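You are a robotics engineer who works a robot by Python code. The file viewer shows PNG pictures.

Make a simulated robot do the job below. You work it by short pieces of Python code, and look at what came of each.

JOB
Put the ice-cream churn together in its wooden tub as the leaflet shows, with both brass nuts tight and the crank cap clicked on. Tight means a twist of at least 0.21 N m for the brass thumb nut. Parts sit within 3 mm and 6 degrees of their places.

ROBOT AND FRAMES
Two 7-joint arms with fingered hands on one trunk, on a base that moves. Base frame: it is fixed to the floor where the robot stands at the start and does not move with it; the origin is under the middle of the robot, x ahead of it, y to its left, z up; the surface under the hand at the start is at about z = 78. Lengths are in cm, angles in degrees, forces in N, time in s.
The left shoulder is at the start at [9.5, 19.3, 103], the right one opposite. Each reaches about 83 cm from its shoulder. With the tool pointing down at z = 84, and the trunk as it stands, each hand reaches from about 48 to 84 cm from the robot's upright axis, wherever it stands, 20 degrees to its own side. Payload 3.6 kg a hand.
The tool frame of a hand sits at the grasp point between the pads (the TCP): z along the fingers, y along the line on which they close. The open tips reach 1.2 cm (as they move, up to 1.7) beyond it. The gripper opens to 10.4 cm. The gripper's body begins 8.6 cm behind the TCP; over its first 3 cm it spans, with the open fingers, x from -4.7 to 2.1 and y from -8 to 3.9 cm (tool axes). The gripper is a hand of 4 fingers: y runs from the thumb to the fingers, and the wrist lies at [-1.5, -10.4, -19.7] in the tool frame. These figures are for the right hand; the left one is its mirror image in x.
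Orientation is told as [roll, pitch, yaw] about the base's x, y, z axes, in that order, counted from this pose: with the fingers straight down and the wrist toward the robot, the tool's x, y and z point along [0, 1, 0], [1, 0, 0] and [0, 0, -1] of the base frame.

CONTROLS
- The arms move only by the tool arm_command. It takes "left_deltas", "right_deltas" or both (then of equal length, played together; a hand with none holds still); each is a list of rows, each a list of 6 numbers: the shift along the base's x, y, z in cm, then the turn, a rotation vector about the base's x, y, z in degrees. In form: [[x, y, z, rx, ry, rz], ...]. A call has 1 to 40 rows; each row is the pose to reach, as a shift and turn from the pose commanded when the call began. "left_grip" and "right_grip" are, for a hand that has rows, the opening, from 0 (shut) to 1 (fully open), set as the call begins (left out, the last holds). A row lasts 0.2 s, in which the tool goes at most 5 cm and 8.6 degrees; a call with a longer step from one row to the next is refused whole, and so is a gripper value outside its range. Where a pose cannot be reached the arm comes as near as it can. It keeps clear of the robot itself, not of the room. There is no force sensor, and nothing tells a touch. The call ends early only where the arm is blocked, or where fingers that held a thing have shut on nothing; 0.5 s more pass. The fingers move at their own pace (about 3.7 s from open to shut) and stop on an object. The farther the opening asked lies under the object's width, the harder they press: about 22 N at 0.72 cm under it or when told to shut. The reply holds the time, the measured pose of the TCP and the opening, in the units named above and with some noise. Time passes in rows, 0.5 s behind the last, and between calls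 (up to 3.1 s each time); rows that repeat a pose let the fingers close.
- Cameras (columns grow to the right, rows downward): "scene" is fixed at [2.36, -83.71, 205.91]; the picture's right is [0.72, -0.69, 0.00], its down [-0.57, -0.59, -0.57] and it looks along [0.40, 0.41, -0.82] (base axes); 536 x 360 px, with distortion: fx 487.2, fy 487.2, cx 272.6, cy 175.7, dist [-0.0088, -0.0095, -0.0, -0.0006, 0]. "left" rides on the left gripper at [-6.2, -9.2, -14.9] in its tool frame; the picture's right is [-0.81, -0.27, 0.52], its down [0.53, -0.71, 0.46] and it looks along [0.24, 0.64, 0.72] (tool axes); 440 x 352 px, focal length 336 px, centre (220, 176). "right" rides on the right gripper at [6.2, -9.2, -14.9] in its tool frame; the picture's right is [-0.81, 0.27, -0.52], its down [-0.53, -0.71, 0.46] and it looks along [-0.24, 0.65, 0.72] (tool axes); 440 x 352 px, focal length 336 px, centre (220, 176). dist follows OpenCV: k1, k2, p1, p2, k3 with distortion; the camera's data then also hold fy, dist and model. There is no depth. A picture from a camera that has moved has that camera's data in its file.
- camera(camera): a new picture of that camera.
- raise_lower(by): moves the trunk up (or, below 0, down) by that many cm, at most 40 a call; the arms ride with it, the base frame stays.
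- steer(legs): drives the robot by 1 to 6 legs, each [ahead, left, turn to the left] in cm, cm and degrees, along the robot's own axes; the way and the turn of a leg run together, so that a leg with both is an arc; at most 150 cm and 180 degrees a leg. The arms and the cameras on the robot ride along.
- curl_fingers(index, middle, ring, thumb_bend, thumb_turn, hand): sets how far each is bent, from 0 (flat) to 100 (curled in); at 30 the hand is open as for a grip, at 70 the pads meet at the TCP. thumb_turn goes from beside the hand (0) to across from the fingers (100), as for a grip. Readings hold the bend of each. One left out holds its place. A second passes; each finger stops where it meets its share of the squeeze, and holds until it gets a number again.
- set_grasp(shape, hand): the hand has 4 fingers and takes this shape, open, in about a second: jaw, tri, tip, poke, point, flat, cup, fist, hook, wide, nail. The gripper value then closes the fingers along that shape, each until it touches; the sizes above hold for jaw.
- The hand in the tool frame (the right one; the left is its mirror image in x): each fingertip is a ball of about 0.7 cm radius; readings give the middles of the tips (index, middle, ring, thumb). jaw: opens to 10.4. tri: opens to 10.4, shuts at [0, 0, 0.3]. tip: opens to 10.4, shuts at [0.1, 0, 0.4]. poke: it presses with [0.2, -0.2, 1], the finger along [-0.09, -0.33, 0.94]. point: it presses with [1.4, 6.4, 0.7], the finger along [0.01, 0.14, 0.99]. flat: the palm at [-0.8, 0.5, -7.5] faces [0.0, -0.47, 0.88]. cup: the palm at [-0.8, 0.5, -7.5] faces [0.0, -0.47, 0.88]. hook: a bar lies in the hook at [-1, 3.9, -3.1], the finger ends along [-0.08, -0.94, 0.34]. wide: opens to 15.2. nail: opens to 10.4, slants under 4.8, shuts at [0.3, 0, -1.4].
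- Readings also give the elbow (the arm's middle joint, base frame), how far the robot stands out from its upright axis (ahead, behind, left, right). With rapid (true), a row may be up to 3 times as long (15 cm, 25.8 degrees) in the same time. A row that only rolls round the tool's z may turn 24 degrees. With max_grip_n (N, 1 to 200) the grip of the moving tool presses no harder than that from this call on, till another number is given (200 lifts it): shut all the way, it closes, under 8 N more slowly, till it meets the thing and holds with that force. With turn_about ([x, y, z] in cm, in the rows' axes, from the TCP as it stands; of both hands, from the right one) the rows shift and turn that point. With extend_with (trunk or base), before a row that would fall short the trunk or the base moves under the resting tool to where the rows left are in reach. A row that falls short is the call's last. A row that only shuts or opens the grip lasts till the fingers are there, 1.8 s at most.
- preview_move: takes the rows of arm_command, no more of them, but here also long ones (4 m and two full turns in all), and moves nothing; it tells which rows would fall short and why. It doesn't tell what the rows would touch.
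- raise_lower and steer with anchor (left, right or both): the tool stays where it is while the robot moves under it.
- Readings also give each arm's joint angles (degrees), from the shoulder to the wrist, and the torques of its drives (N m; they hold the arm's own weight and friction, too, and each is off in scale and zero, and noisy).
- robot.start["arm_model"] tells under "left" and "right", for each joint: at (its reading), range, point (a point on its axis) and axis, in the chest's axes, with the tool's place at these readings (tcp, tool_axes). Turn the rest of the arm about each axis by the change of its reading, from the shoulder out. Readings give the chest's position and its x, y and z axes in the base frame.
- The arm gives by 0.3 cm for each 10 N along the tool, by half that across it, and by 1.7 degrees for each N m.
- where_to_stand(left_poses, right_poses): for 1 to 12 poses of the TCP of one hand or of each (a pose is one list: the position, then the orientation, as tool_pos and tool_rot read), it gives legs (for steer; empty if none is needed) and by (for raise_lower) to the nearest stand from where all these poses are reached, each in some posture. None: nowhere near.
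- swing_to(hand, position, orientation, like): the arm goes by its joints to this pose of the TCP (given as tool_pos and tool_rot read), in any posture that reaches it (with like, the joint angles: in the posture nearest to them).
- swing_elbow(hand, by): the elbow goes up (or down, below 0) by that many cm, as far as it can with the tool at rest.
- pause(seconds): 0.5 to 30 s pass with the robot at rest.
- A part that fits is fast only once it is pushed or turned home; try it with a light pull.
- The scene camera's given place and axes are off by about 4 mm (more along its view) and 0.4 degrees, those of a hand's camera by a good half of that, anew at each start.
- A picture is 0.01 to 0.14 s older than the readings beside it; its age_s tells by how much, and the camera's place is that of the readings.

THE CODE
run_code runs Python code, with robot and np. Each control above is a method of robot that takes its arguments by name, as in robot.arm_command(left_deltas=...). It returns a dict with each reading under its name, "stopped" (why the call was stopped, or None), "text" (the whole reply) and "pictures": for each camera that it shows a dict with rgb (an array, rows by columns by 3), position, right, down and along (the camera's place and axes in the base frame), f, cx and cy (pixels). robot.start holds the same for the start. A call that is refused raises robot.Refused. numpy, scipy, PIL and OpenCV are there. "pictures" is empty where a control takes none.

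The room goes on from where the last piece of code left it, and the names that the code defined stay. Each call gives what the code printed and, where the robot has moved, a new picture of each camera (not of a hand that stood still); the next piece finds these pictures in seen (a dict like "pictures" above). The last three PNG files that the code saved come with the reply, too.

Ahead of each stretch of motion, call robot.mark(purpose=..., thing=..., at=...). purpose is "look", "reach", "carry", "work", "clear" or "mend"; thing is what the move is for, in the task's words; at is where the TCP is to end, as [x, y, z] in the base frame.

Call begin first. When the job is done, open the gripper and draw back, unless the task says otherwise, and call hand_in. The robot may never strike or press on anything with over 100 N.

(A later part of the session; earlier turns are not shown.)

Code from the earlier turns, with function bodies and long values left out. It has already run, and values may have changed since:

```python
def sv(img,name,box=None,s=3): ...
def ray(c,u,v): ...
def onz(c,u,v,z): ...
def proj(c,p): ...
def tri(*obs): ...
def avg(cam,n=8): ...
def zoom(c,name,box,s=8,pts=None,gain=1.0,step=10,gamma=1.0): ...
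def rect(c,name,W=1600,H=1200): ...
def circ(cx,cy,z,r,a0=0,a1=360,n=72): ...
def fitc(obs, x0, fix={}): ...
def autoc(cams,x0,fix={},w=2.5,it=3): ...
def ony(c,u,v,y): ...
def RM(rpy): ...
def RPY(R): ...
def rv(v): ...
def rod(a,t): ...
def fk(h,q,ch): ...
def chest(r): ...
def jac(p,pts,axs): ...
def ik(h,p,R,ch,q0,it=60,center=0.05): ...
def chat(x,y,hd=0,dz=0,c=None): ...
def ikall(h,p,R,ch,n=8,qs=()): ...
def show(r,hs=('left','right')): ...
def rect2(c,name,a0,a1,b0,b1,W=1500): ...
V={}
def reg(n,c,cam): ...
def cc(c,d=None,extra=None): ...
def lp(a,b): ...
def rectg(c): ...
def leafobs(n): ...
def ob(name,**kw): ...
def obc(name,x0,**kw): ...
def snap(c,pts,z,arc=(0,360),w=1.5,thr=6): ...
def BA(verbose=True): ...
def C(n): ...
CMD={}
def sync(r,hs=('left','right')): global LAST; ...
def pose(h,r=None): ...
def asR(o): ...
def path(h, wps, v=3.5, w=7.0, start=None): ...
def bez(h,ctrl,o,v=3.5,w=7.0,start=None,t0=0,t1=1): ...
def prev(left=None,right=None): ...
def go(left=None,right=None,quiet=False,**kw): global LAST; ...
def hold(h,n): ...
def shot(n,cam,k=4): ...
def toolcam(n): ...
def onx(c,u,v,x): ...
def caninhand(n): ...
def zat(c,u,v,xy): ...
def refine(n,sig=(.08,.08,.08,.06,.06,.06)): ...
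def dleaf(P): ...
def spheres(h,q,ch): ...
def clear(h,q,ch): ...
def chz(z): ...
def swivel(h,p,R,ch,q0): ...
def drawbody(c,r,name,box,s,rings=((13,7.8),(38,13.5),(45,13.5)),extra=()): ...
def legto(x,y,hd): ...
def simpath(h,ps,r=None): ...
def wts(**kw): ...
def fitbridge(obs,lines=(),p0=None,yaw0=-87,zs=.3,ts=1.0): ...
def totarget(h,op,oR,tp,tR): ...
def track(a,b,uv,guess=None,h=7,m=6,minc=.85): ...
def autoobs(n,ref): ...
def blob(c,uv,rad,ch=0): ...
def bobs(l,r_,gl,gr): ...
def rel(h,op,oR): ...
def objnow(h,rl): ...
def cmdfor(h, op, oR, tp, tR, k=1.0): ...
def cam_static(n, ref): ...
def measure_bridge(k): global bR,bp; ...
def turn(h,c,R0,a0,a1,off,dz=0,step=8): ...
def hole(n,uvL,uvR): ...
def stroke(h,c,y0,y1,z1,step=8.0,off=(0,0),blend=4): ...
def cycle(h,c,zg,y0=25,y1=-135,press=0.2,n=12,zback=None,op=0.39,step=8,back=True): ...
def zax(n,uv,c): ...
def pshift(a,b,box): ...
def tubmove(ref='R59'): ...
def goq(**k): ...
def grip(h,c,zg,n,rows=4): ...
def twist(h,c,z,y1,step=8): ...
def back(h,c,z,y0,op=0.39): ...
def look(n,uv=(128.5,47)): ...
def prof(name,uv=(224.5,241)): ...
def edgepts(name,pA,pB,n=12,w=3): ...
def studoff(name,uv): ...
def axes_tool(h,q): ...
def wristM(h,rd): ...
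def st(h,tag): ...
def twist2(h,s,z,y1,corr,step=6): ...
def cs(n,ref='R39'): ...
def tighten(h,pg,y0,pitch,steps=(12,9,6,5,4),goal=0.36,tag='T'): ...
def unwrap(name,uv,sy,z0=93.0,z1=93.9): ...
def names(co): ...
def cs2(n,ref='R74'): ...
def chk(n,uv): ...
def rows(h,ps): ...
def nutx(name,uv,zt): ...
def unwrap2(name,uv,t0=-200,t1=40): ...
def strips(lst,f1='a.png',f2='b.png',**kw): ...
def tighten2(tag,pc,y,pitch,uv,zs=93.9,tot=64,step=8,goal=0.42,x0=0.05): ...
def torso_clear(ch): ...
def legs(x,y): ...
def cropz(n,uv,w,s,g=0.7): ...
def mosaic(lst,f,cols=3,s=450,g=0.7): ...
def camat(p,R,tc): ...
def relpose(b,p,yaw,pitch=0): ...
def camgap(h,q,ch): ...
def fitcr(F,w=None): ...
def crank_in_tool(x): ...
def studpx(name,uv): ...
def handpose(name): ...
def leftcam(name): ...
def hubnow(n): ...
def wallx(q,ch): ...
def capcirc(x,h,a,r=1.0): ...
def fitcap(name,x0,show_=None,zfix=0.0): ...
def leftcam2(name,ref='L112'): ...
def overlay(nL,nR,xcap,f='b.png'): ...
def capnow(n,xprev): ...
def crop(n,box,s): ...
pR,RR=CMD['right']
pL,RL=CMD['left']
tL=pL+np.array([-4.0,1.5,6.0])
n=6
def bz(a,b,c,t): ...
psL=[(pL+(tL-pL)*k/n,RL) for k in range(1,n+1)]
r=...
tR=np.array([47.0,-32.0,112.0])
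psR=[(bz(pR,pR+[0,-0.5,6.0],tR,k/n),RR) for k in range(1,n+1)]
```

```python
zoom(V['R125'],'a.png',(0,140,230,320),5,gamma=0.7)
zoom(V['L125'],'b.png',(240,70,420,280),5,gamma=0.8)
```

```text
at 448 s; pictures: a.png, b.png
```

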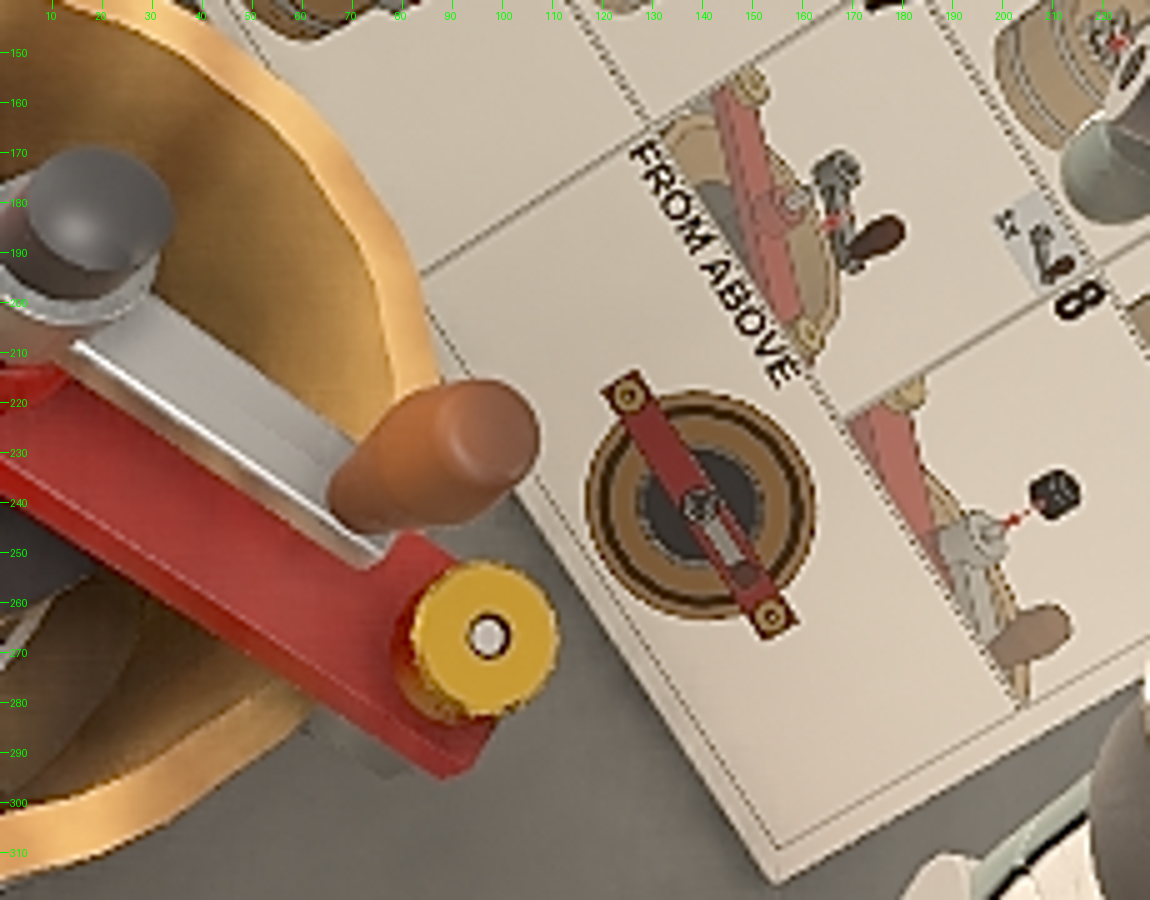

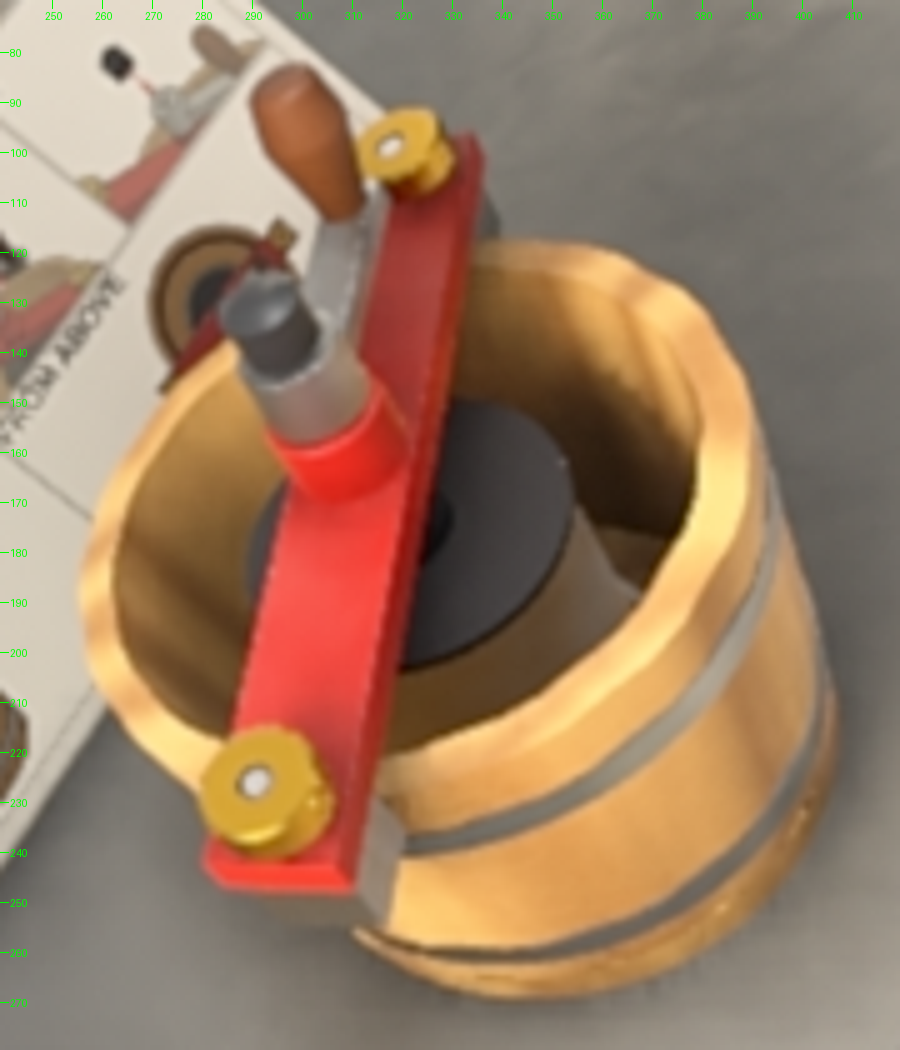

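Request:
hand_in()

```text
Handed in.
```

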